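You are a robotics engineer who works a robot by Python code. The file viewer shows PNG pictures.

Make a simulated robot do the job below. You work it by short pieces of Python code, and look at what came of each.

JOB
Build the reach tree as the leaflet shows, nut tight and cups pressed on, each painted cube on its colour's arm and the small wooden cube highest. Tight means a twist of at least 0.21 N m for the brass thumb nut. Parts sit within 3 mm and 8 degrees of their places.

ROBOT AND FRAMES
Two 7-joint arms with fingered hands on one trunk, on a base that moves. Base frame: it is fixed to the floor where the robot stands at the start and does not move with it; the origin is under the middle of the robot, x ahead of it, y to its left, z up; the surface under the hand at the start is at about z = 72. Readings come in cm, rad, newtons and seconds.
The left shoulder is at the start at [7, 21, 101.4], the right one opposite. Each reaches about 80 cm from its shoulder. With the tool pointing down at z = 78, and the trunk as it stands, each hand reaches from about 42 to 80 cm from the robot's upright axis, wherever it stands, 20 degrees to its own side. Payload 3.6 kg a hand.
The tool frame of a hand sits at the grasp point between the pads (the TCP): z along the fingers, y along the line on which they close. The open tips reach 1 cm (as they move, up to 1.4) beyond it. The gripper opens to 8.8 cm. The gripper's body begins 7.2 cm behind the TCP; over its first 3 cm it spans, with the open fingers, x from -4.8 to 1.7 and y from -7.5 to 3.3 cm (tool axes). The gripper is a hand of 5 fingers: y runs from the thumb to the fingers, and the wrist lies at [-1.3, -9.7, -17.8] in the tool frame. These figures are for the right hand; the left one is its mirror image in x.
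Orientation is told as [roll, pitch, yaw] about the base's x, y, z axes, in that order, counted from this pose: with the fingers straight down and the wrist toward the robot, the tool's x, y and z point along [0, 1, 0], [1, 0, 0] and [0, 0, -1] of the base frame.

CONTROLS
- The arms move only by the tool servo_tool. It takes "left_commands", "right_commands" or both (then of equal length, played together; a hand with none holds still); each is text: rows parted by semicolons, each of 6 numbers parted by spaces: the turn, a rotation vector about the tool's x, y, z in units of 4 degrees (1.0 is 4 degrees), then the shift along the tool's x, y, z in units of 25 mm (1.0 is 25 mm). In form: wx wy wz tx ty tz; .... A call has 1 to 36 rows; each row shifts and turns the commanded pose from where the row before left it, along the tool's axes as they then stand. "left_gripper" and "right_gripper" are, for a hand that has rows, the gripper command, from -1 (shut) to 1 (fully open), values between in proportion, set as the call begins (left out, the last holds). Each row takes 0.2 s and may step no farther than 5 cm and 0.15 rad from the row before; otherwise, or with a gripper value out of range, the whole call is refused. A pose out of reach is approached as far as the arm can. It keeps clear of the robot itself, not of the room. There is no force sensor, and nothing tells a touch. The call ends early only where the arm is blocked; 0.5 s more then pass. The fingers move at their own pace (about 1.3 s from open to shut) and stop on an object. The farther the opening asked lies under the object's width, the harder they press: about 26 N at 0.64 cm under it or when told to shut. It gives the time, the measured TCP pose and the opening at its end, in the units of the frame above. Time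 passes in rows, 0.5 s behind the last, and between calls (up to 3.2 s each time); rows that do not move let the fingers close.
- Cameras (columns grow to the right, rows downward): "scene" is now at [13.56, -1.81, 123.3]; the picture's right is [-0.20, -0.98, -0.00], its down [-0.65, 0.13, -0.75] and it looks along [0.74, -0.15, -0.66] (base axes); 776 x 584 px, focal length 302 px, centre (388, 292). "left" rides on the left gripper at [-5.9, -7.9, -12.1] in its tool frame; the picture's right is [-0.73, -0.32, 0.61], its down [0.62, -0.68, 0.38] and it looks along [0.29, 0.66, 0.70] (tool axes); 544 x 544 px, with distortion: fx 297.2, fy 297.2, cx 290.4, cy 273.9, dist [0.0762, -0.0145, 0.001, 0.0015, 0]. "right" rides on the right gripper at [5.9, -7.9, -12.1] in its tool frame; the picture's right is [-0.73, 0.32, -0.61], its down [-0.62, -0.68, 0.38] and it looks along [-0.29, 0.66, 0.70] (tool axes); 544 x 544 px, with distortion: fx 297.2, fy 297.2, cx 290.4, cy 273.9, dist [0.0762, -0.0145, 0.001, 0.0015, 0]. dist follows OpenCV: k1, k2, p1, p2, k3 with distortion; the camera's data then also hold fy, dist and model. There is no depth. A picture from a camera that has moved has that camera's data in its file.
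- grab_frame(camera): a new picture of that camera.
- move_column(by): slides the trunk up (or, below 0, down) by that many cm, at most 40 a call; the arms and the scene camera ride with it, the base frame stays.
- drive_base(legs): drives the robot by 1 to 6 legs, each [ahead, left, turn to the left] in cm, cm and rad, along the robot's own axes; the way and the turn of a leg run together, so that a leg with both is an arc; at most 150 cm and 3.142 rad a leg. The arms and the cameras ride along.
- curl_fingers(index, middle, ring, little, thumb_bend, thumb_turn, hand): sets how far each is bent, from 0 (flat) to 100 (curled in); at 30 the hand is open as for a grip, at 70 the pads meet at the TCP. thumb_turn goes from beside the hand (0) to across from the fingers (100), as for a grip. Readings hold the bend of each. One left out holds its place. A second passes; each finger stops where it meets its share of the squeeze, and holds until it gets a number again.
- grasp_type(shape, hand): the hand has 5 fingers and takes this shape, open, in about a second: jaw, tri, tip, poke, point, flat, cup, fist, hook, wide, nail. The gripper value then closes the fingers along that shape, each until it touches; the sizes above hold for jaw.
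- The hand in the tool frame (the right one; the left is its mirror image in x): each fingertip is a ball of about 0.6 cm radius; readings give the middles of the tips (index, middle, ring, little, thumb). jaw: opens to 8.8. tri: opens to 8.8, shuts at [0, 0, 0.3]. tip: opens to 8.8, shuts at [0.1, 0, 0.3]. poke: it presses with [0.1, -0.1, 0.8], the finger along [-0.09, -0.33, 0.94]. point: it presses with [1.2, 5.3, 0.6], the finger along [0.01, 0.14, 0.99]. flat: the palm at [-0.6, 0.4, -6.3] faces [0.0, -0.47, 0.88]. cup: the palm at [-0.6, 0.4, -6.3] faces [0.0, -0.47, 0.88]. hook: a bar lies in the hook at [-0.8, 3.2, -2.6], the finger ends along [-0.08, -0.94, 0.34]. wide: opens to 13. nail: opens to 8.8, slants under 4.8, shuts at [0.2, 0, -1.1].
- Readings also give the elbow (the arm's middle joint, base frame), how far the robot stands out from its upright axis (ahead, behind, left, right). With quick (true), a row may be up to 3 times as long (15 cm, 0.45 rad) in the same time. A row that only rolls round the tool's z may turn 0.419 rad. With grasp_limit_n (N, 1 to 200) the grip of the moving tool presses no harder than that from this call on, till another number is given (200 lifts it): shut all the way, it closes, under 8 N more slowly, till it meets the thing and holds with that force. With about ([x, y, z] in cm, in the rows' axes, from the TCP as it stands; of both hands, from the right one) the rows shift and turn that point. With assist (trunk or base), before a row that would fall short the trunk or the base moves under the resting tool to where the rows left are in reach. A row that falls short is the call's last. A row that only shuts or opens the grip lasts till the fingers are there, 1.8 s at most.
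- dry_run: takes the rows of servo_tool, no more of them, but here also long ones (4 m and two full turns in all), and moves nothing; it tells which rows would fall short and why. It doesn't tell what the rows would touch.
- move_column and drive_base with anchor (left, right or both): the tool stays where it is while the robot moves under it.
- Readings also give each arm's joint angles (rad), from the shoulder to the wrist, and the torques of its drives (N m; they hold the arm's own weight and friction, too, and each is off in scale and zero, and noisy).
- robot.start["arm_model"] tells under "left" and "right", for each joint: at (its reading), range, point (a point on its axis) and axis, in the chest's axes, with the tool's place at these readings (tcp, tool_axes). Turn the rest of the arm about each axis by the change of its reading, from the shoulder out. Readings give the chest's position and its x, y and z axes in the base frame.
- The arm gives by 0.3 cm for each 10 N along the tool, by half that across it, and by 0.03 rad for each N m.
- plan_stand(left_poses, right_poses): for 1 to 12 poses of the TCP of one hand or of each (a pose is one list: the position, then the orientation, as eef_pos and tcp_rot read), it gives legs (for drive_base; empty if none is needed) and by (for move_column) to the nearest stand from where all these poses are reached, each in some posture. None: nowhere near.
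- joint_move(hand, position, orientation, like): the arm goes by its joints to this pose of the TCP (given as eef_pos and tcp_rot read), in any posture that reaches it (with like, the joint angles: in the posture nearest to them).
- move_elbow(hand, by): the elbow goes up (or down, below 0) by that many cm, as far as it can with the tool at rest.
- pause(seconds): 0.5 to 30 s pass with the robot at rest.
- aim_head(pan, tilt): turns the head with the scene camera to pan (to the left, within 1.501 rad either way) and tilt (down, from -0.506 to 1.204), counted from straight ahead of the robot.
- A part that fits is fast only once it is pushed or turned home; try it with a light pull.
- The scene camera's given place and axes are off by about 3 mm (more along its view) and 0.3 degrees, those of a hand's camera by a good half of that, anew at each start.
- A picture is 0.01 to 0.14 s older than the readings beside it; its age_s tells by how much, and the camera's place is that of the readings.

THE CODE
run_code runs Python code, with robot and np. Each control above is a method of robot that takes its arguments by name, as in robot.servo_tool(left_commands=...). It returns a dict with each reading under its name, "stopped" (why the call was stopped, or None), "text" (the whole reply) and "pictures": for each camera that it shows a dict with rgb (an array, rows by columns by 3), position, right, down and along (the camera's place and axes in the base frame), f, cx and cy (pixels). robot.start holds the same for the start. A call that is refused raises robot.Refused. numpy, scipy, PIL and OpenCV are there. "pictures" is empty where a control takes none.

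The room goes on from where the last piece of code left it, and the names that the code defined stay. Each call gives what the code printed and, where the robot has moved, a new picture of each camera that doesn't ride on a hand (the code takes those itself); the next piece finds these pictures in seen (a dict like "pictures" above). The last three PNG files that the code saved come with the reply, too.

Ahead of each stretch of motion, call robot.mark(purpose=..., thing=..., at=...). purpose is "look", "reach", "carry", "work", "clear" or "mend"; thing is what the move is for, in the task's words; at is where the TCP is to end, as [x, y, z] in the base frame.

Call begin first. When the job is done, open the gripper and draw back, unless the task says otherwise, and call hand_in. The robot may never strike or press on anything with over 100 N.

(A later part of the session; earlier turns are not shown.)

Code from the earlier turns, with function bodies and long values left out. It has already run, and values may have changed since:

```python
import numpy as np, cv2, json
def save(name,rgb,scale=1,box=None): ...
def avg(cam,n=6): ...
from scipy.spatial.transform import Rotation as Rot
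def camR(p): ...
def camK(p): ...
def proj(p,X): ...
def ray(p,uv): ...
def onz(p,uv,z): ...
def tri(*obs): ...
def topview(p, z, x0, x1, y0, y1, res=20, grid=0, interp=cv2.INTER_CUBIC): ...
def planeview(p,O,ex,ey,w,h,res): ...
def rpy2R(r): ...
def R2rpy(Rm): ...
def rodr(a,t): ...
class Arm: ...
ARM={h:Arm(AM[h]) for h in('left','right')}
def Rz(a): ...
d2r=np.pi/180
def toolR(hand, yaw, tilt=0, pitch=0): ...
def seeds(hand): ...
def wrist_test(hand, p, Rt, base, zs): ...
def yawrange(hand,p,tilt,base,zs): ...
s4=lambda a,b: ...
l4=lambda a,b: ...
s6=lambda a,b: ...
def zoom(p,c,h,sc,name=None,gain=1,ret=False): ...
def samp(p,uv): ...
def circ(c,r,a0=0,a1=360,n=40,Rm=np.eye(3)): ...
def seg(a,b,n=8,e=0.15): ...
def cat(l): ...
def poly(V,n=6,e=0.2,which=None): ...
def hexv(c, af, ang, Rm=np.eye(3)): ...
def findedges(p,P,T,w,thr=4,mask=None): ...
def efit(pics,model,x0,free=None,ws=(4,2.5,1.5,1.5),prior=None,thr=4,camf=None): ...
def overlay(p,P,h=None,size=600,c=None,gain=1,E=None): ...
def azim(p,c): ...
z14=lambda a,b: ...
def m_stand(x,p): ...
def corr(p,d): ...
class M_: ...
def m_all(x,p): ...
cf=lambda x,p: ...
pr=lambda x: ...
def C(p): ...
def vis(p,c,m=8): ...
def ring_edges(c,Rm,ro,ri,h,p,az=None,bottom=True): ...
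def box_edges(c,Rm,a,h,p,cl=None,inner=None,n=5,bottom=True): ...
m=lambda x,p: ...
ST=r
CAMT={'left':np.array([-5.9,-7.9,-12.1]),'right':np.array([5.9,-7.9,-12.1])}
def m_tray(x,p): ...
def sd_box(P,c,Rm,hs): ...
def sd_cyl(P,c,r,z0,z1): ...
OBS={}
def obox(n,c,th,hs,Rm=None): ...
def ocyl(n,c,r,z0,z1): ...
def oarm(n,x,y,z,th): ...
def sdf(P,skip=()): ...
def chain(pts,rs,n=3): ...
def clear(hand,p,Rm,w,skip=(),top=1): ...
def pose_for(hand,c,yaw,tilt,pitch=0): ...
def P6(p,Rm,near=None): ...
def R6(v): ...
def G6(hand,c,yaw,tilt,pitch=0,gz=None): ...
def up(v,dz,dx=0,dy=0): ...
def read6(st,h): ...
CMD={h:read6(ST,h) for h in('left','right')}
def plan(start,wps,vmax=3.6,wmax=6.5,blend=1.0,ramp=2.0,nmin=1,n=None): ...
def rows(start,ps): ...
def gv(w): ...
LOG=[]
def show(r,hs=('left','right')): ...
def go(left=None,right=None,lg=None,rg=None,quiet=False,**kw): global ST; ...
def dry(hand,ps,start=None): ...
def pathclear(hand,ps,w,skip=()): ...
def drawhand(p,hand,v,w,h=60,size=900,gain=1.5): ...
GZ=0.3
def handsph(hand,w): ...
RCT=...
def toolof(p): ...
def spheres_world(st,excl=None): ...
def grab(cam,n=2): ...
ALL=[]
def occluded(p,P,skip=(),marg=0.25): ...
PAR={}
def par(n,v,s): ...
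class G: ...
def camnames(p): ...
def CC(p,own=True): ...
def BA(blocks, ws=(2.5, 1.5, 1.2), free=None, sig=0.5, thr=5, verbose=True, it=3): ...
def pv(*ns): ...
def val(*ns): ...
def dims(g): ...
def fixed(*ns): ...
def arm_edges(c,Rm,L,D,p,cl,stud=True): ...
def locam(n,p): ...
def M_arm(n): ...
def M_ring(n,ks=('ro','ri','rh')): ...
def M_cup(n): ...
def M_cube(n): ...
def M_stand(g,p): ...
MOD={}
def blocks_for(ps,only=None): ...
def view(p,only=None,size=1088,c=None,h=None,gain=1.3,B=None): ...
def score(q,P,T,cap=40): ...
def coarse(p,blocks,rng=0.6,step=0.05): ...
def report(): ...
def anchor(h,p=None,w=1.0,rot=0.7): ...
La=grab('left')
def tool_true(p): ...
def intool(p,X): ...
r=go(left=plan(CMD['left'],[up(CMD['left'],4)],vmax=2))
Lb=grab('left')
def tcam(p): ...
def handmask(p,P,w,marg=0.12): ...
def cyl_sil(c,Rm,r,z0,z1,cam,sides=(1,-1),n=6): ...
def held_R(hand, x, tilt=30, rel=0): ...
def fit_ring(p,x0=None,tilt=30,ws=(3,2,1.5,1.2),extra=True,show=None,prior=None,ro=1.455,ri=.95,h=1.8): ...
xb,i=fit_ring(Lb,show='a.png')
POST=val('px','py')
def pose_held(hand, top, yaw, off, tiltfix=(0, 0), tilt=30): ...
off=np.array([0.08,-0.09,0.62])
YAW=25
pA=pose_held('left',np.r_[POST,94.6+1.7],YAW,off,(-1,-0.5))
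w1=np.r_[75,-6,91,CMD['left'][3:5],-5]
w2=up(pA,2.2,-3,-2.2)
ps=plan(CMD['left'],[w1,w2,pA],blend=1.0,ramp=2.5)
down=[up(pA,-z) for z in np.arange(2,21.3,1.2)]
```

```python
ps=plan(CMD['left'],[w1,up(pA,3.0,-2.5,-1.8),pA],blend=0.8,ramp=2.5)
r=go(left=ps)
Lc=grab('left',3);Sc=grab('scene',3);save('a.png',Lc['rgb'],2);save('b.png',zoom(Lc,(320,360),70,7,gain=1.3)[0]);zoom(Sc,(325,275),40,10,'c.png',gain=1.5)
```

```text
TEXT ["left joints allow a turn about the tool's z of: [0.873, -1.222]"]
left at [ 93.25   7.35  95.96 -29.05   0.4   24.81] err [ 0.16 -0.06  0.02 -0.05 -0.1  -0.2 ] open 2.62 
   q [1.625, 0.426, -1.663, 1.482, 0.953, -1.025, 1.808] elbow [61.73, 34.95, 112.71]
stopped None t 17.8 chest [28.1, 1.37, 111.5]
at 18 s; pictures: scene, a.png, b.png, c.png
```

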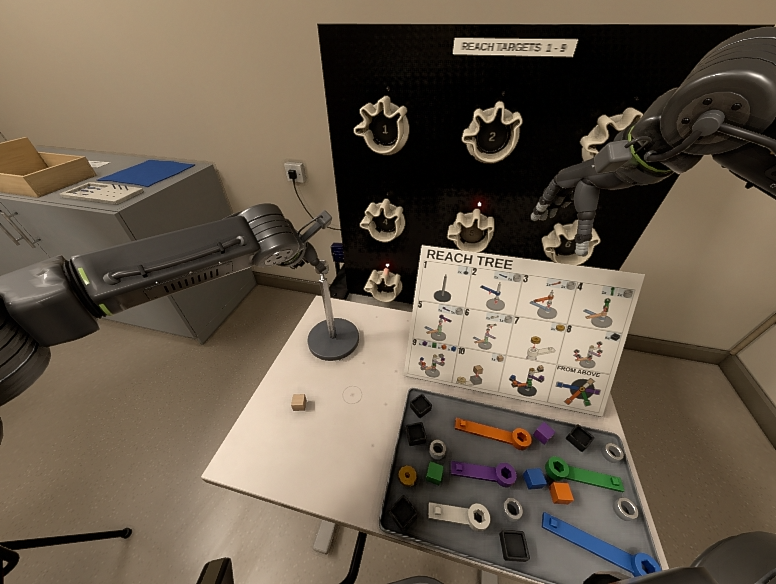

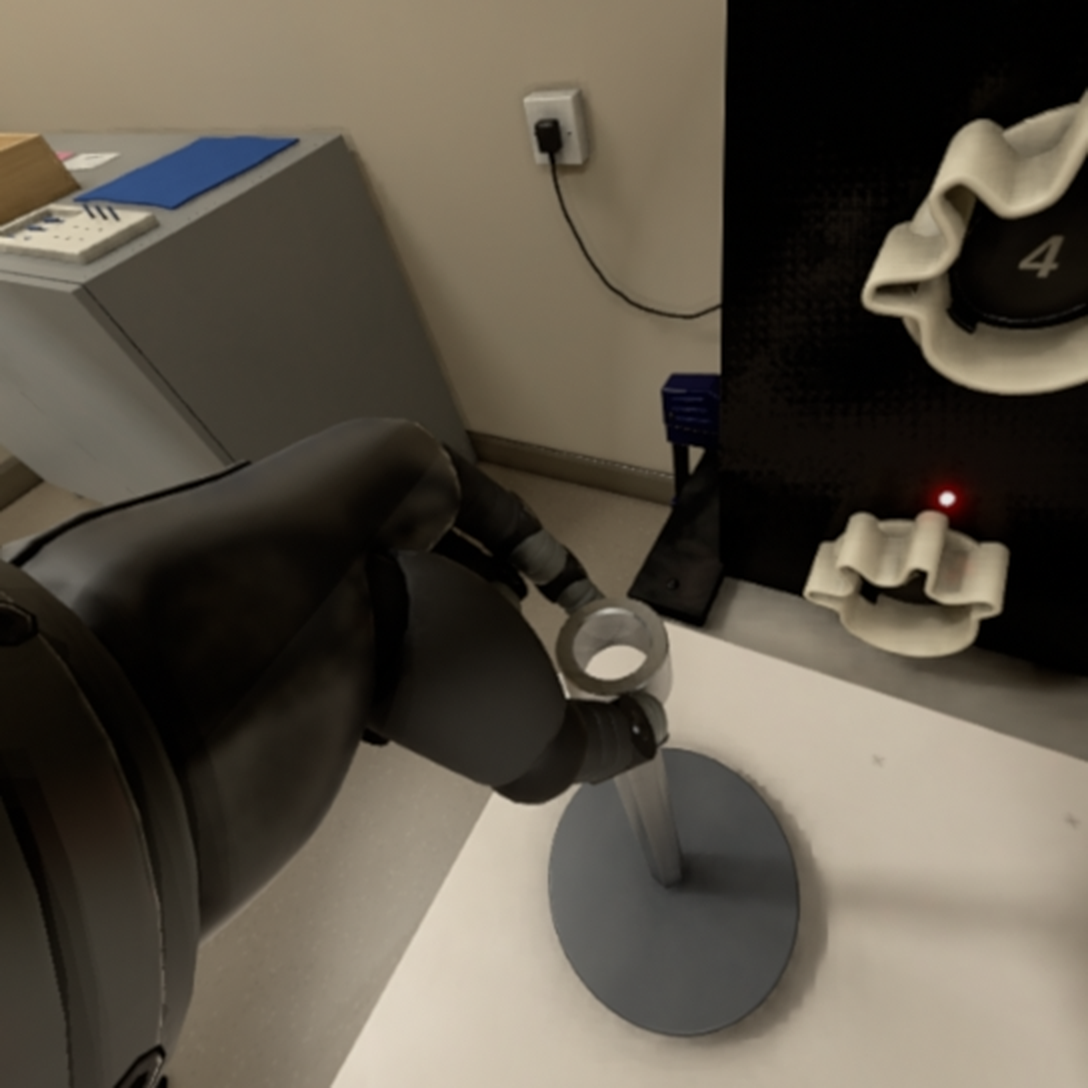

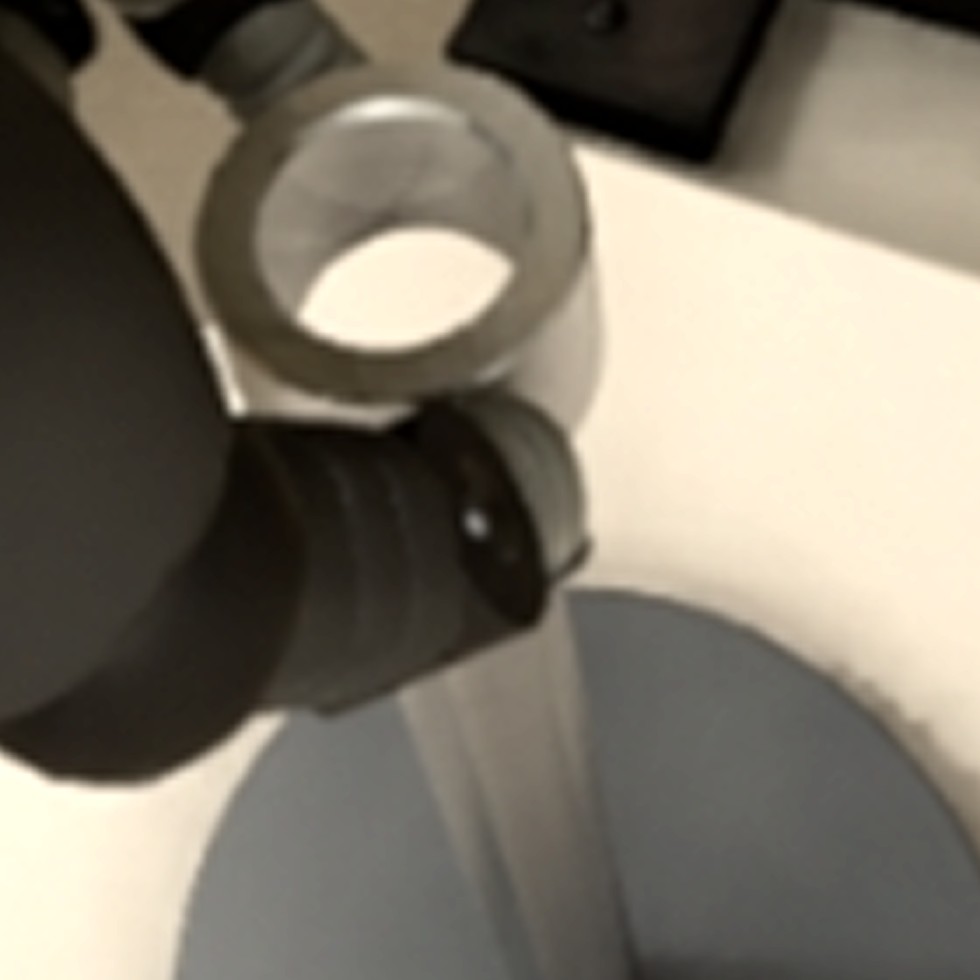

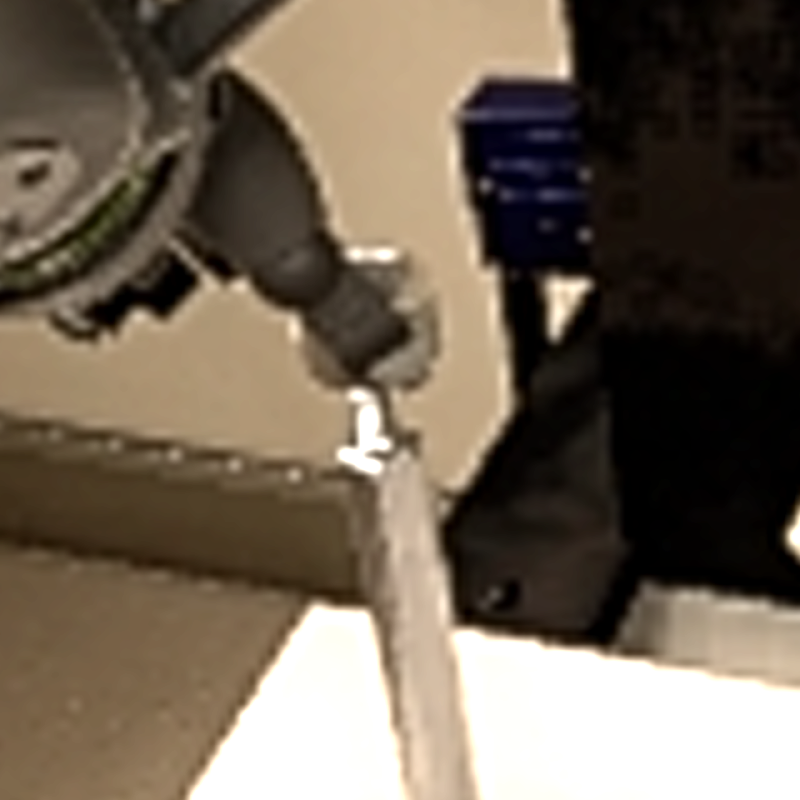

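```python
par('pc',0.91,.05)
def M_stand(g,p,zlo=None):
    cx,cy=g('px','py');a=azim(p,POST.tolist()+[0]);d=p['position']-np.r_[POST,73.4];hd=np.hypot(d[0],d[1])
    e=[circ((cx,cy,g('zb')),g('rb'),a+60,a+300,60)]
    if hd-6.5>0.25*d[2]:e.append(circ((cx,cy,g('zt')),g('rb'),a-50,a+50,20))
    else:e.append(circ((cx,cy,g('zb')),g('rb'),a-55,a+55,24))
    if p['cam']!='scene':
        z0=p.get('zlo',74.2);rel=[(PAR['pa'][1]+60*k-a+180)%360-180 for k in range(6)]
        ks=[int(np.argmax(np.sin(np.radians(rel)))),int(np.argmin(np.sin(np.radians(rel))))]
        if z0<91 and hd<30:
            for k in ks:
                u=g('pc')*np.array([np.cos((g('pa')+60*k)*d2r),np.sin((g('pa')+60*k)*d2r)])+[cx,cy];e.append(seg(np.r_[u,z0],np.r_[u,91.8],30,.01))
        if not p.get('hide_top'):
            e+=[poly(hexv((cx,cy,g('zh')),g('paf'),g('pa')),3,.3,which=[k for k in range(6) if np.cos((-6+30+60*k-a)*d2r)>-.7]),circ((cx,cy,g('zs')),g('rs'),a+100,a+260,8)]
    return cat(e)
MOD['stand']=(M_stand,('base','stub','post'))
Lc['hide_top']=True
print(coarse(Lc,blocks_for([Lc],['stand']),.4))
BA(blocks_for([p for p in ALL if p is not Lb]),ws=(2,1.5,1.2));report();pv('pc')
print('own',val(*camnames(Lc)[1]).round(2),'tool',P6(*tool_true(Lc)).round(2),'cmd',CMD['left'].round(2))
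save('b.png',view(Lc,c=(330,420),h=110,size=1000))
xc,i=fit_ring(Lc,x0=np.r_[off,-1,-.5],h=1.7,show='a.png');print(xc.round(2),i)
def ring_world(p,x,h=1.7,tilt=30):
    t,Rt=tool_true(p);hand=p['cam'];top=t+Rt@(np.array([0,0,GZ])+toolR(hand,0,tilt).T@x[:3]);Rm=Rt@held_R(hand,np.r_[x[3:5],0],tilt)
    return top,top-Rm[:,2]*h,Rm
top,bot,Rm=ring_world(Lc,xc);print('top',top.round(2),'bot-post',(bot[:2]-val('px','py')).round(3),bot[2].round(2),'axis',np.degrees(Rm[:2,2]).round(1))
```

```text
(np.float64(0.05), np.float64(-0.1))
BA n 7391 sd 0.231
R=1.694(0.003) H=1.895(0.011) af=1.634(0.006) w=2.149(0.009) t=0.713(0.017) s=0.900(0.008) sh=0.599(0.017) ov=1.377(0.011) ro=1.455(0.002) ri=0.950(0.003) rh=1.670(0.014) ca=3.390(0.007) ci=2.886(0.007) ch=1.740(0.016) ka=2.458(0.006) nr=1.502(0.006) ni=0.439(0.007) nh=1.471(0.029) zf=72.303(0.071) zt=72.078(0.077)
px=93.195(0.091) py=7.257(0.085) zb=73.424(0.081) rb=6.488(0.011) zh=92.113(0.077) paf=1.611(0.034) zs=93.865(0.086) rs=0.375(0.032) pa=-8.360(3.104)
m_scene0=0.290(0.093) m_scene1=0.379(0.096) m_scene2=0.205(0.081) m_scene3=0.061(0.069) m_scene4=-0.197(0.081) m_scene5=-0.009(0.073)
m_left0=-0.062(0.076) m_left1=0.135(0.081) m_left2=0.036(0.070) m_left3=0.040(0.073) m_left4=-0.038(0.068) m_left5=0.121(0.072)
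m_right0=0.038(0.094) m_right1=0.099(0.091) m_right2=-0.183(0.087) m_right3=-0.007(0.087) m_right4=0.092(0.092) m_right5=0.092(0.083)
pc=0.917(0.009)
own [ 0.05  0.    0.1  -0.03  0.02 -0.03] tool [ 93.25   7.36  95.79 -29.01   0.34  24.94] cmd [ 93.09   7.41  95.94 -29.     0.5   25.  ]
[ 0.08 -0.14  0.52 -0.94 -1.49] {'n': 93, 'sd': np.float64(0.26), 'se': array([0.017, 0.006, 0.028, 0.326, 0.202])}
top [93.45  7.12 96.05] bot-post [ 0.285 -0.119] 94.35 axis [-1.  -0.5]
at 18 s; pictures: b.png, a.png
```

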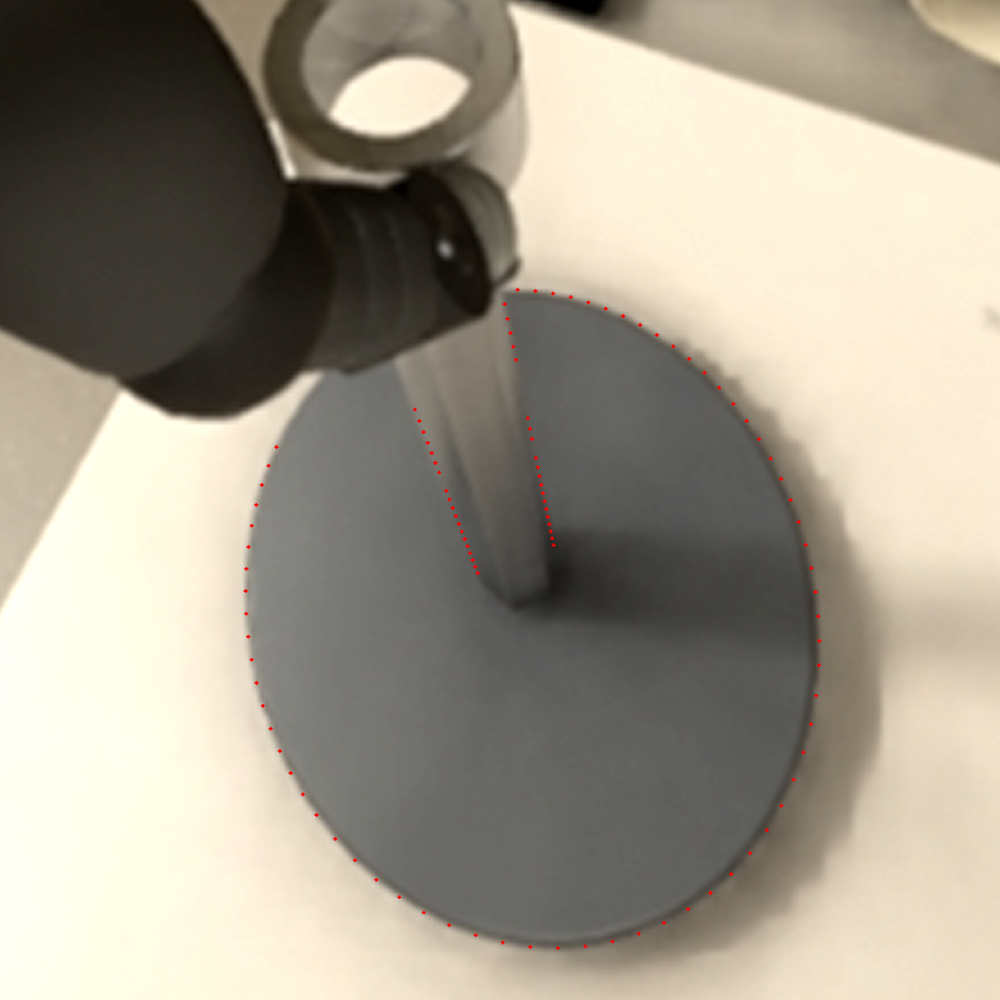

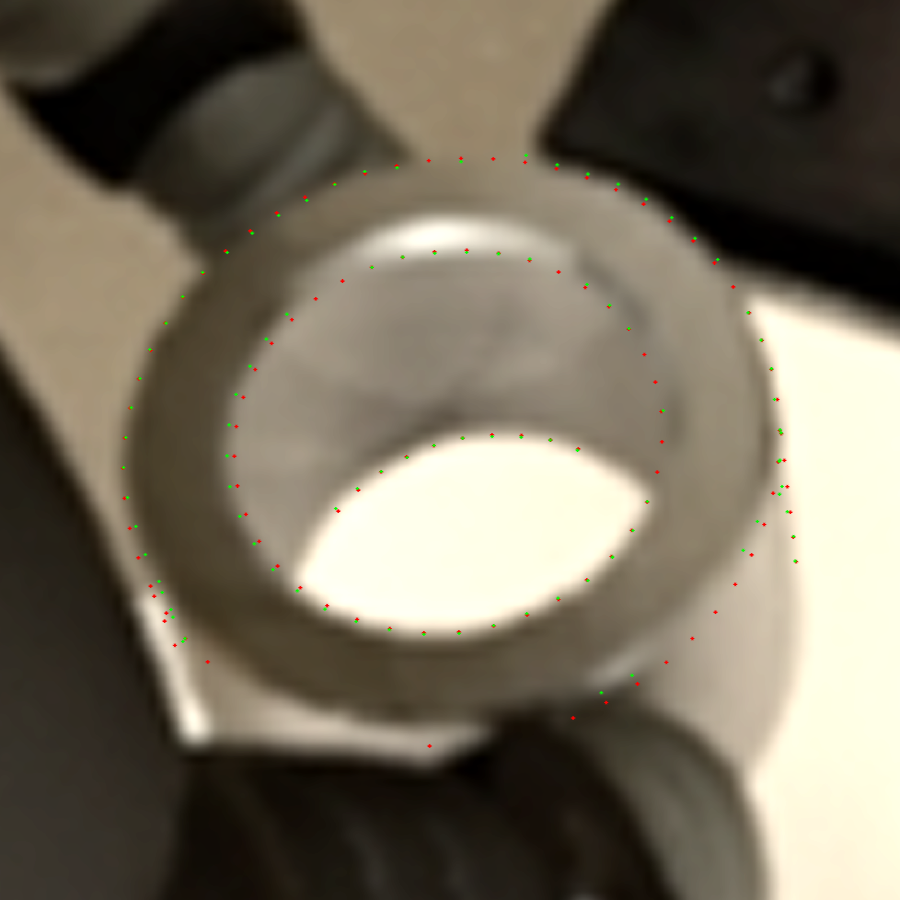

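```python
POST=val('px','py')
tgt=up(CMD['left'],-1.8,-0.26,0.12)
r=go(left=plan(CMD['left'],[up(CMD['left'],-0.4,-0.26,0.12),tgt],vmax=0.8,blend=.4,ramp=1))
Ld=grab('left',3);Ld['hide_top']=True;zoom(Ld,(310,335),45,11,'a.png',gain=1.2)
NOFIT={Lb['id']}
def localize(p,only=('stand',),co=.4):
    bl=blocks_for([p],only);c=coarse(p,bl,co) if co else None;own=camnames(p)[1]
    BA(bl,ws=(2,1.5,1.2),free=lambda k:k in own,verbose=False)
    print('loc n',sum(map(len,BA.rs)),'sd',round(1.48*np.median(np.abs(np.concatenate(BA.rs))),2),'own',val(*own).round(2),'tool',P6(*tool_true(p)).round(2),'cmd',p['cmd'][p['cam']].round(2)) if p['cam']!='scene' else None
localize(Ld)
xd,i=fit_ring(Ld,x0=xc,h=1.68,show='b.png');print(xd.round(2),i)
top,bot,Rm=ring_world(Ld,xd);print('top',top.round(2),'bot-post',(bot[:2]-val('px','py')).round(3),bot[2].round(2),'axis',np.degrees(Rm[:2,2]).round(1))
P=cat([circ(np.r_[POST,val('zs')],.39),poly(hexv(np.r_[POST,val('zh')],1.6,val('pa')[0]),5,0)])[0]
save('c.png',overlay(CC(Ld),P,h=45,size=990,c=(310,335),gain=1.2))
```

```text
TEXT ["left joints allow a turn about the tool's z of: [0.873, -1.222]"]
left at [ 92.98   7.58  94.25 -29.05   0.4   24.81] err [ 0.15  0.05  0.11 -0.05 -0.1  -0.2 ] open 2.62 
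   q [1.613, 0.431, -1.702, 1.494, 0.925, -0.995, 1.848] elbow [61.64, 35.09, 112.47]
stopped None t 19.0 chest [28.11, 1.33, 111.41]
loc n 91 sd 0.18 own [ 0.01  0.04  0.1  -0.01  0.01 -0.  ] tool [ 93.07   7.54  94.05 -28.93   0.41  24.85] cmd [ 92.83   7.53  94.14 -29.     0.5   25.  ]
[ 0.16 -0.15  0.4  -0.42 -1.87] {'n': 95, 'sd': np.float64(0.25), 'se': array([0.017, 0.005, 0.028, 0.336, 0.263])}
top [93.35  7.33 94.18] bot-post [0.182 0.106] 92.49 axis [-1.1 -1.2]
at 19 s; pictures: scene, a.png, b.png, c.png
```

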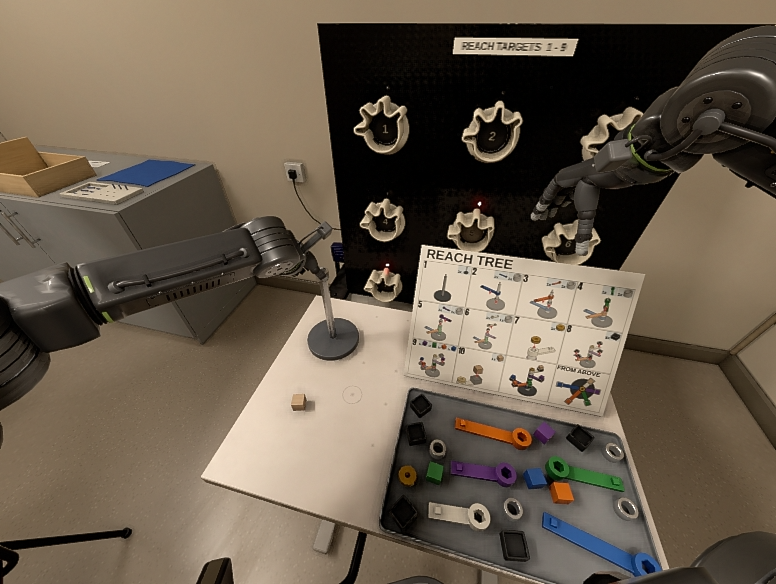

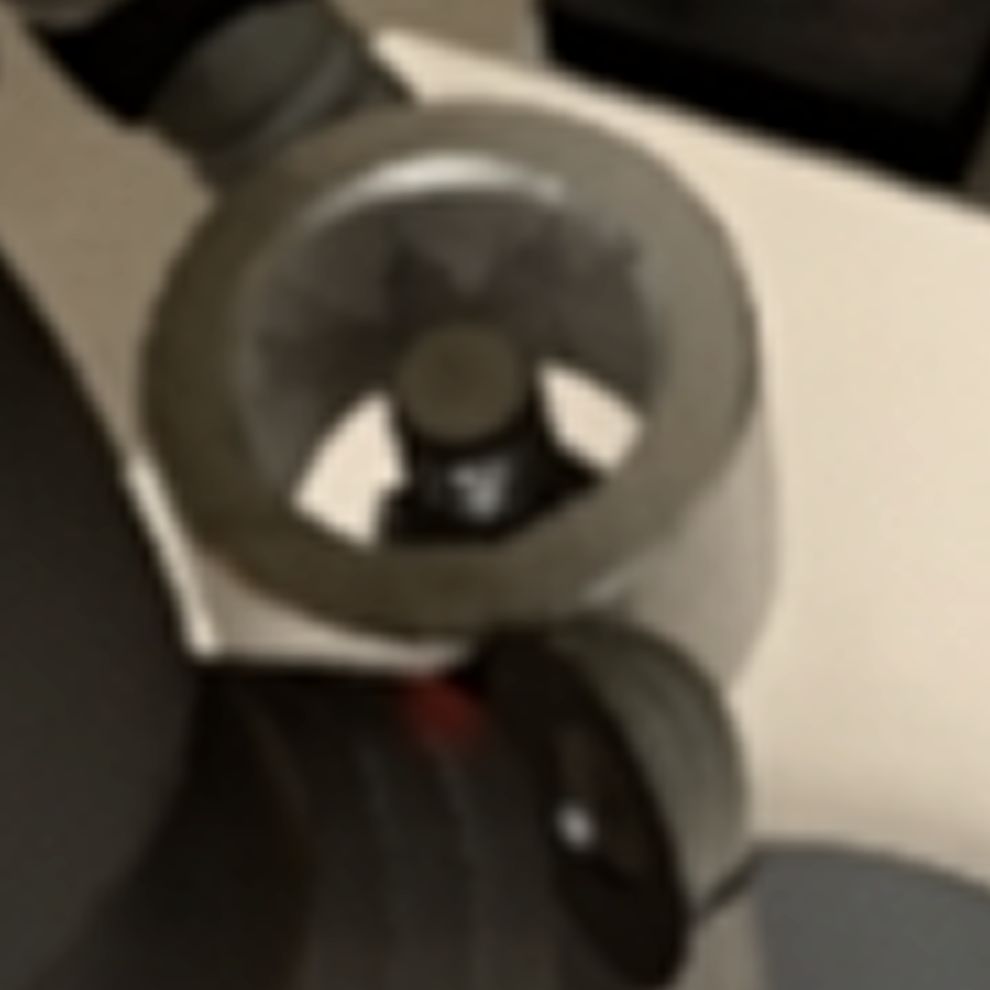

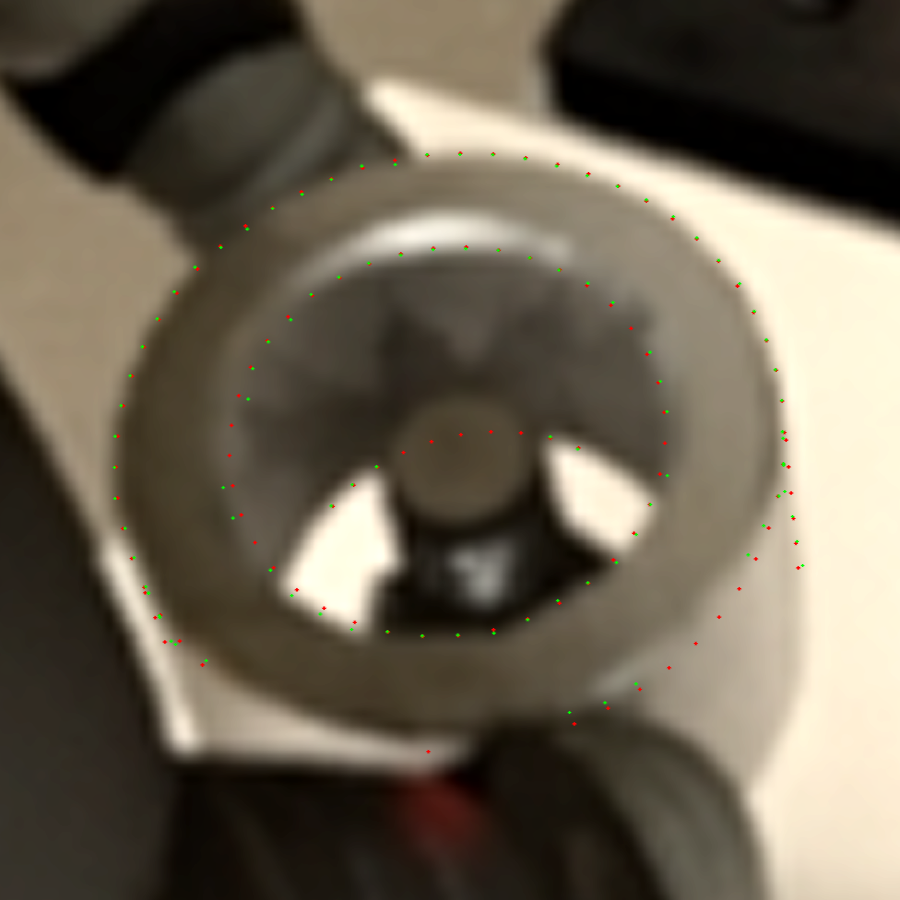

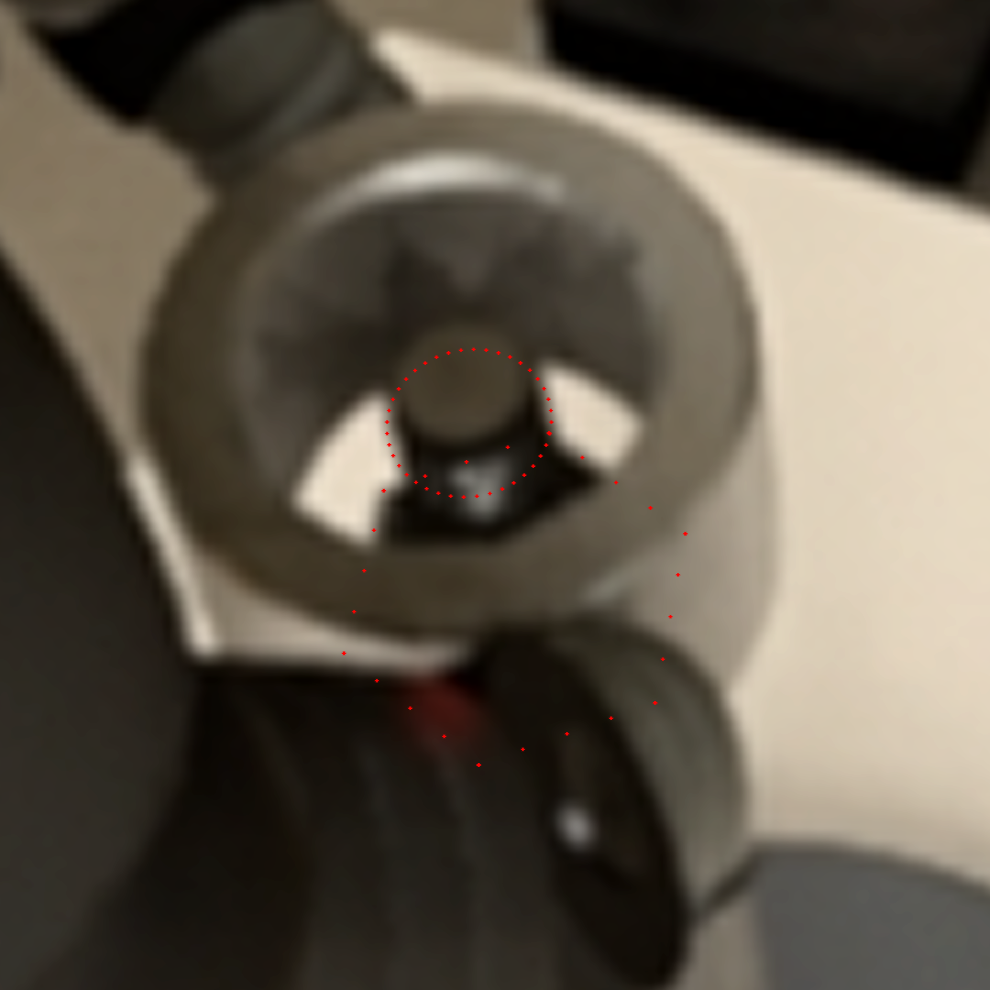

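```python
PAR['zs'][0]=PAR['zs'][1]=94.15
a=CMD['left']
r=go(left=plan(a,[up(a,-0.25,-0.08,-0.07),up(a,-1.0,-0.08,-0.07)],vmax=0.35,blend=.4,ramp=1))
Le=grab('left',3);Le['hide_top']=True;zoom(Le,(310,335),45,11,'a.png',gain=1.2)
localize(Le)
xe,i=fit_ring(Le,x0=xd,h=1.68);print(xe.round(2),i)
top,bot,Rm=ring_world(Le,xe);print('top',top.round(2),'bot-post',(bot[:2]-val('px','py')).round(3),bot[2].round(2),'axis',np.degrees(Rm[:2,2]).round(1))
```

```text
TEXT ["left joints allow a turn about the tool's z of: [0.873, -1.222]"]
left at [ 93.03   7.45  93.28 -29.05   0.4   24.81] err [ 0.28 -0.01  0.14 -0.05 -0.1  -0.2 ] open 2.55 
   q [1.595, 0.431, -1.705, 1.496, 0.902, -0.988, 1.861] elbow [61.66, 34.59, 111.84]
stopped None t 20.1 chest [28.14, 1.34, 111.41]
loc n 87 sd 0.32 own [ 0.04  0.04  0.22 -0.06 -0.02  0.03] tool [ 92.95   7.46  93.19 -28.94   0.26  25.03] cmd [ 92.75   7.46  93.14 -29.     0.5   25.  ]
[ 0.18 -0.12  0.41 -3.8  -2.21] {'n': 87, 'sd': np.float64(0.24), 'se': array([0.017, 0.005, 0.027, 0.409, 0.239])}
top [93.23  7.29 93.33] bot-post [ 0.121 -0.011] 91.63 axis [-2.9  1.7]
at 20 s; pictures: scene, a.png
```

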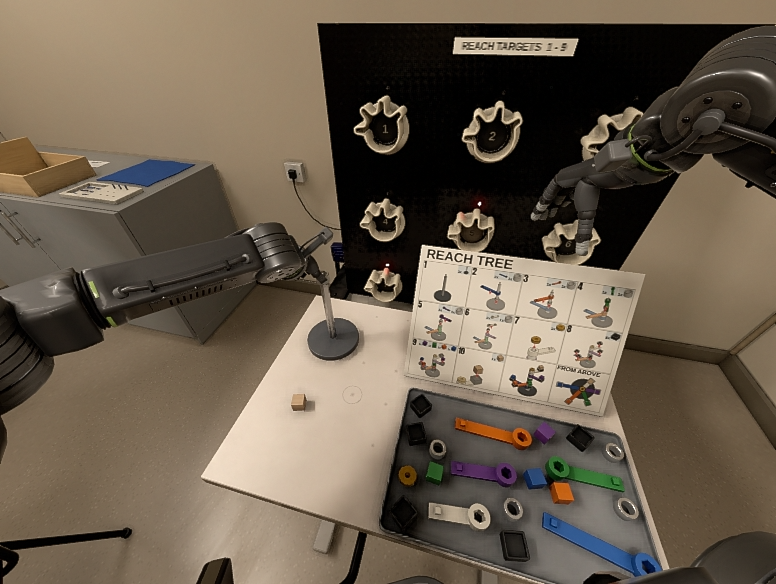

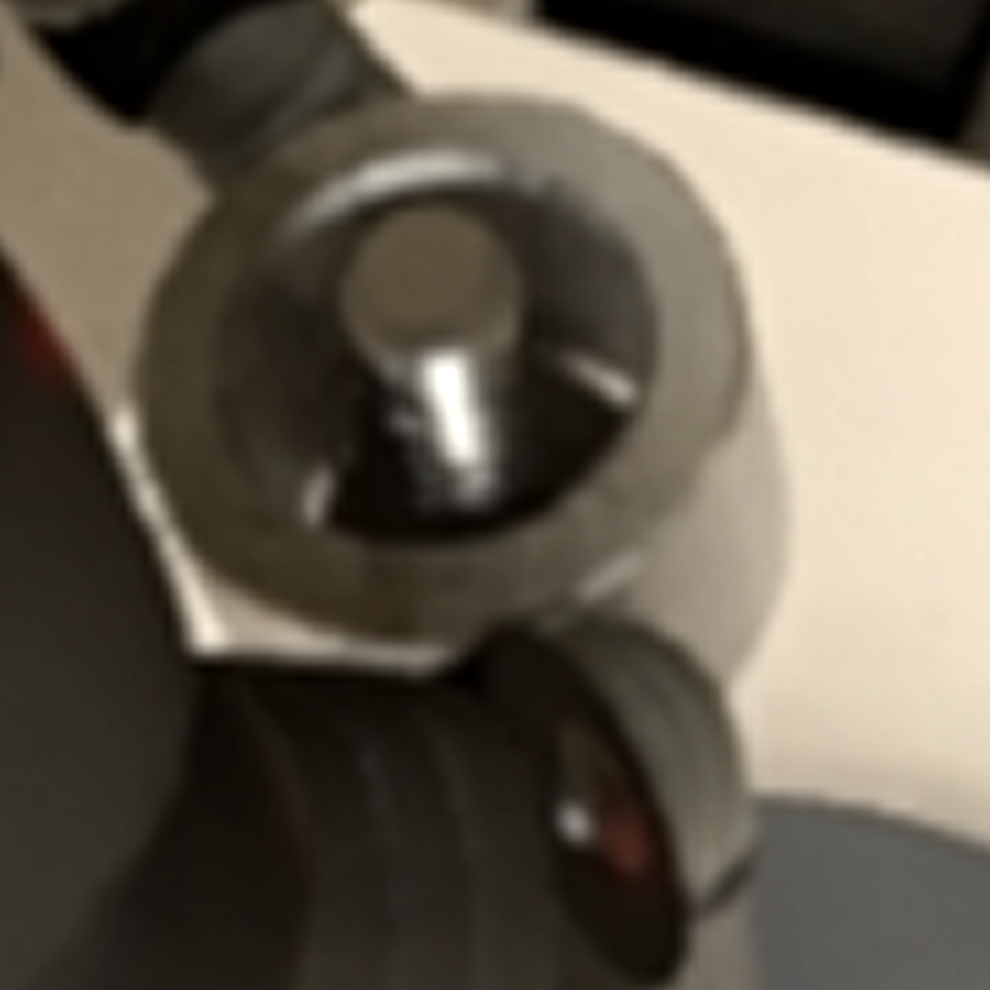

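```python
Se=grab('scene',4)
def flow(a,b,uv,win=15):
    ga=cv2.cvtColor(a['rgb'],cv2.COLOR_RGB2GRAY).astype(np.float32);gb=cv2.cvtColor(b['rgb'],cv2.COLOR_RGB2GRAY).astype(np.float32);o=[]
    for u,v in np.round(uv).astype(int):
        T=ga[v-win:v+win+1,u-win:u+win+1];Wm=np.array([[1,0,u-win],[0,1,v-win]],np.float32)
        try:cc,Wm=cv2.findTransformECC(T,gb,Wm,cv2.MOTION_TRANSLATION,(3,100,1e-5),None,1);o.append((round(float(Wm[0,2]-u+win),2),round(float(Wm[1,2]-v+win),2)))
        except Exception as e:o.append(None)
    return o
print(flow(Sc,Se,[(333,340),(298,402),(440,300),(384,286)],14),flow(Sc,Se,[(326,300)],7))
save('a.png',np.hstack([zoom(p,(323,275),22,14,gain=1.4)[0] for p in(Sc,Se)]))
g=lambda p:(255*(zoom(p,(310,335),42,8)[0]/255.)**0.55).astype(np.uint8)
save('b.png',np.hstack([g(Ld),g(Le)]))
print(LOG[-2][1]['left_fingertips'],LOG[-1][1]['left_fingertips'],sep='\n')
for k in(-3,-2,-1):print(LOG[k][1]['left_joint torques'])
```

```text
[(-0.07, -0.17), (-0.05, -0.1), (0.13, -0.22), (0.08, -0.24)] [(-0.02, -0.14)]
[[-0.12, 1.8, 0.31], [0.73, -0.18, -5.0], [2.12, -0.3, -5.55], [3.06, -0.51, -5.81], [-0.12, -1.81, 0.21]]
[[-0.12, 1.8, 0.31], [0.73, -0.18, -5.0], [2.12, -0.3, -5.55], [3.06, -0.51, -5.81], [-0.12, -1.81, 0.21]]
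[15.62, 0.2, 5.8, -0.83, -0.45, 0.33, 0.02]
[15.54, -0.78, 5.84, -0.75, -0.46, 0.31, 0.02]
[14.95, -0.54, 5.55, 0.19, -0.23, 0.24, -0.02]
at 20 s; pictures: a.png, b.png
```

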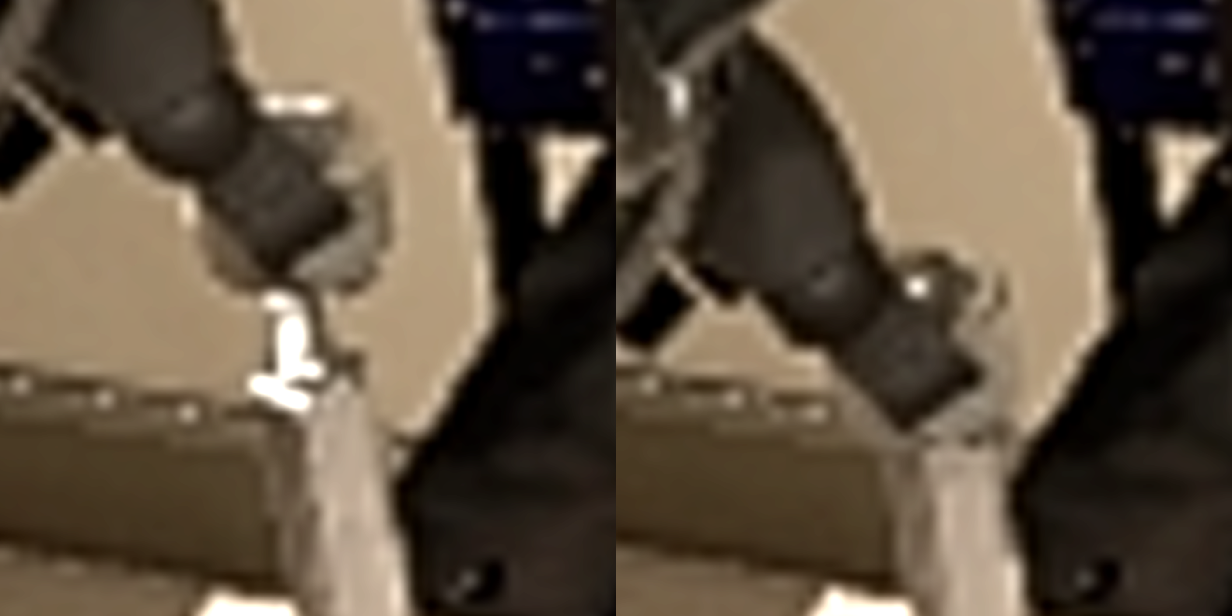

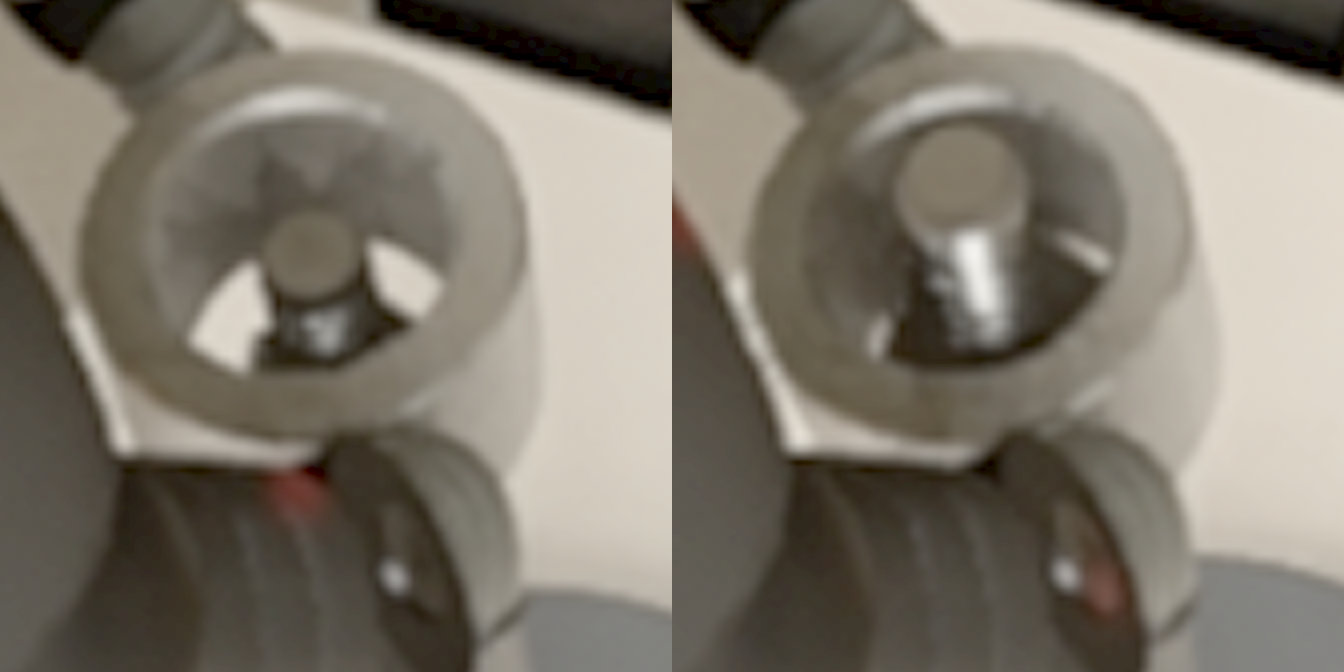

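```python
def force(h,a,b):
    # change of the outer force on the TCP between two readings (base frame, N)
    t,Rm,Ps,As=ARM[h].fk(b[h+'_joint angles']);J=np.cross(As,(t-Ps)/100)
    d=np.array(b[h+'_joint torques'])-a[h+'_joint torques'];w=1/np.array([.4,.4,.25,.3,.08,.08,.05])
    F=-np.linalg.lstsq(J*w[:,None],d*w,rcond=None)[0];return (np.array(b['chest axes']).T@F).round(1)
ref=LOG[-2][1];print(force('left',ref,ST))
a=CMD['left']
r=go(left=plan(a,[up(a,-0.8,0.0,-0.03)],vmax=0.35,ramp=1))
print(force('left',ref,ST))
Lf=grab('left',3);Lf['hide_top']=True;save('a.png',np.hstack([g(Le),g(Lf)]))
localize(Lf)
xf,i=fit_ring(Lf,x0=xe,h=1.68,extra=False);print(xf.round(2),i)
top,bot,Rm=ring_world(Lf,xf);print('top',top.round(2),'bot-post',(bot[:2]-val('px','py')).round(3),bot[2].round(2),'axis',np.degrees(Rm[:2,2]).round(1))
```

```text
[ 2.4 -0.3  0. ]
TEXT ["left joints allow a turn about the tool's z of: [0.873, -1.222]"]
left at [ 93.12   7.4   92.41 -28.99   0.34  24.87] err [ 0.37 -0.03  0.07  0.01 -0.16 -0.14] open 2.54 
   q [1.58, 0.428, -1.707, 1.489, 0.885, -0.979, 1.868] elbow [61.66, 34.9, 111.59]
stopped None t 21.2 chest [28.11, 1.33, 111.41]
[ 0.8 -0.1 -0.1]
loc n 93 sd 0.29 own [-0.    0.14  0.23  0.04  0.01 -0.  ] tool [ 93.     7.46  92.43 -28.95   0.32  24.94] cmd [ 92.75   7.43  92.34 -29.     0.5   25.  ]
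[ 0.15 -0.13  0.46 -2.8  -0.56] {'n': 75, 'sd': np.float64(0.31), 'se': array([0.03 , 0.008, 0.05 , 0.671, 0.708])}
top [93.26  7.27 92.62] bot-post [ 0.09  -0.032] 90.92 axis [-1.   1.5]
at 21 s; pictures: scene, a.png
```

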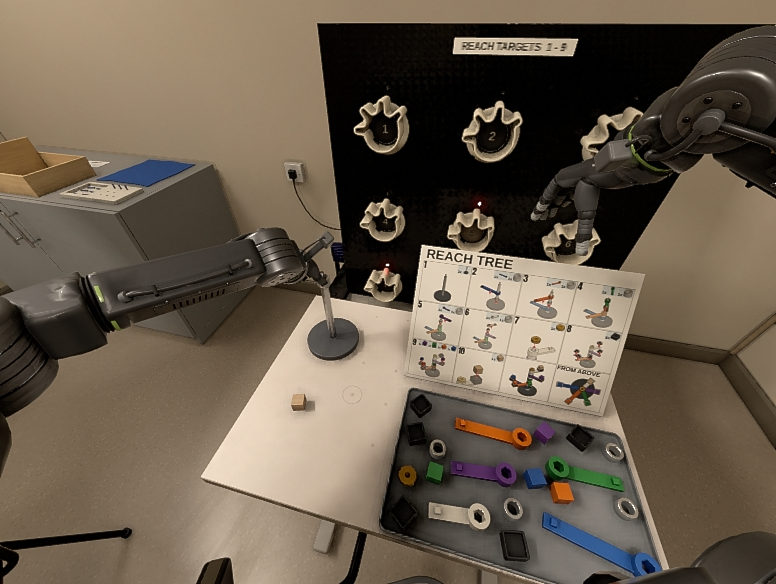

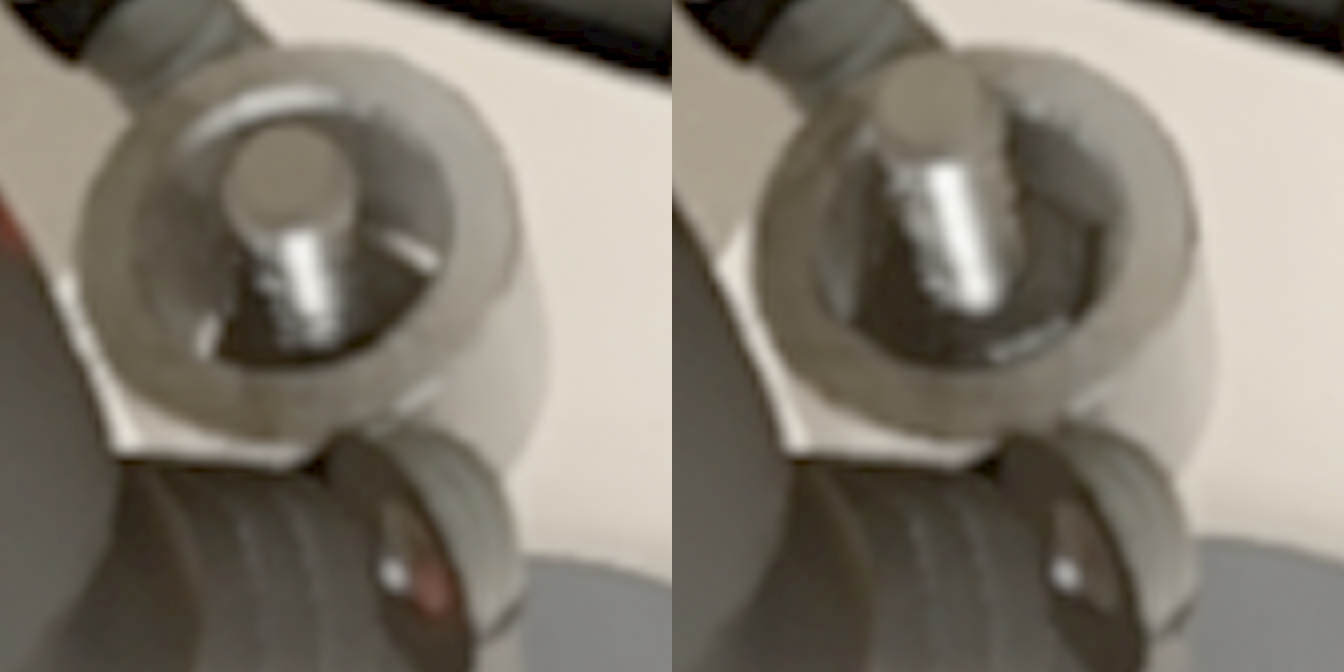

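```python
a=CMD['left'];end=up(a,-17.2,0.08,0)
robot.mark(purpose='carry',thing='first spacer',at=end[:3].round(1).tolist())
r=go(left=plan(a,[end],vmax=1.5,ramp=3))
Lg=grab('left',3);Sg=grab('scene',3);save('a.png',Lg['rgb'],2)
Lg['zlo']=77;localize(Lg)
xg,i=fit_ring(Lg,x0=xe,h=1.68,extra=False);print(xg.round(2),i)
top,bot,Rm=ring_world(Lg,xg);print('top',top.round(2),'bot-post',(bot[:2]-val('px','py')).round(3),bot[2].round(2),'axis',np.degrees(Rm[:2,2]).round(1))
print(flow(Sc,Sg,[(345,345),(298,402),(440,300),(384,286)],12))
save('b.png',view(Lg,size=1000))
```

```text
TEXT ["left joints allow a turn about the tool's z of: [1.571, -1.222]"]
left at [ 93.07   7.47  75.13 -28.99   0.4   24.98] err [ 0.24  0.04 -0.01  0.01 -0.1  -0.02] open 2.48 
   q [1.267, 0.312, -1.799, 1.218, 0.559, -0.731, 2.032] elbow [61.48, 31.64, 102.09]
stopped None t 24.6 chest [28.18, 1.37, 111.52]
loc n 85 sd 0.22 own [ 0.01  0.08  0.    0.07  0.06 -0.07] tool [ 92.87   7.43  75.1  -28.9    0.28  24.99] cmd [ 92.83   7.43  75.14 -29.     0.5   25.  ]
[ 0.25 -0.19  0.25 -0.14 -3.13] {'n': 50, 'sd': np.float64(0.22), 'se': array([0.02 , 0.005, 0.031, 0.659, 0.744])}
top [93.24  7.23 75.08] bot-post [0.109 0.035] 73.39 axis [-2.2 -2.1]
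[(-1.51, 1.12), (0.05, 0.04), (-0.03, 0.1), (0.01, 0.07)]
at 25 s; pictures: scene, a.png, b.png
```

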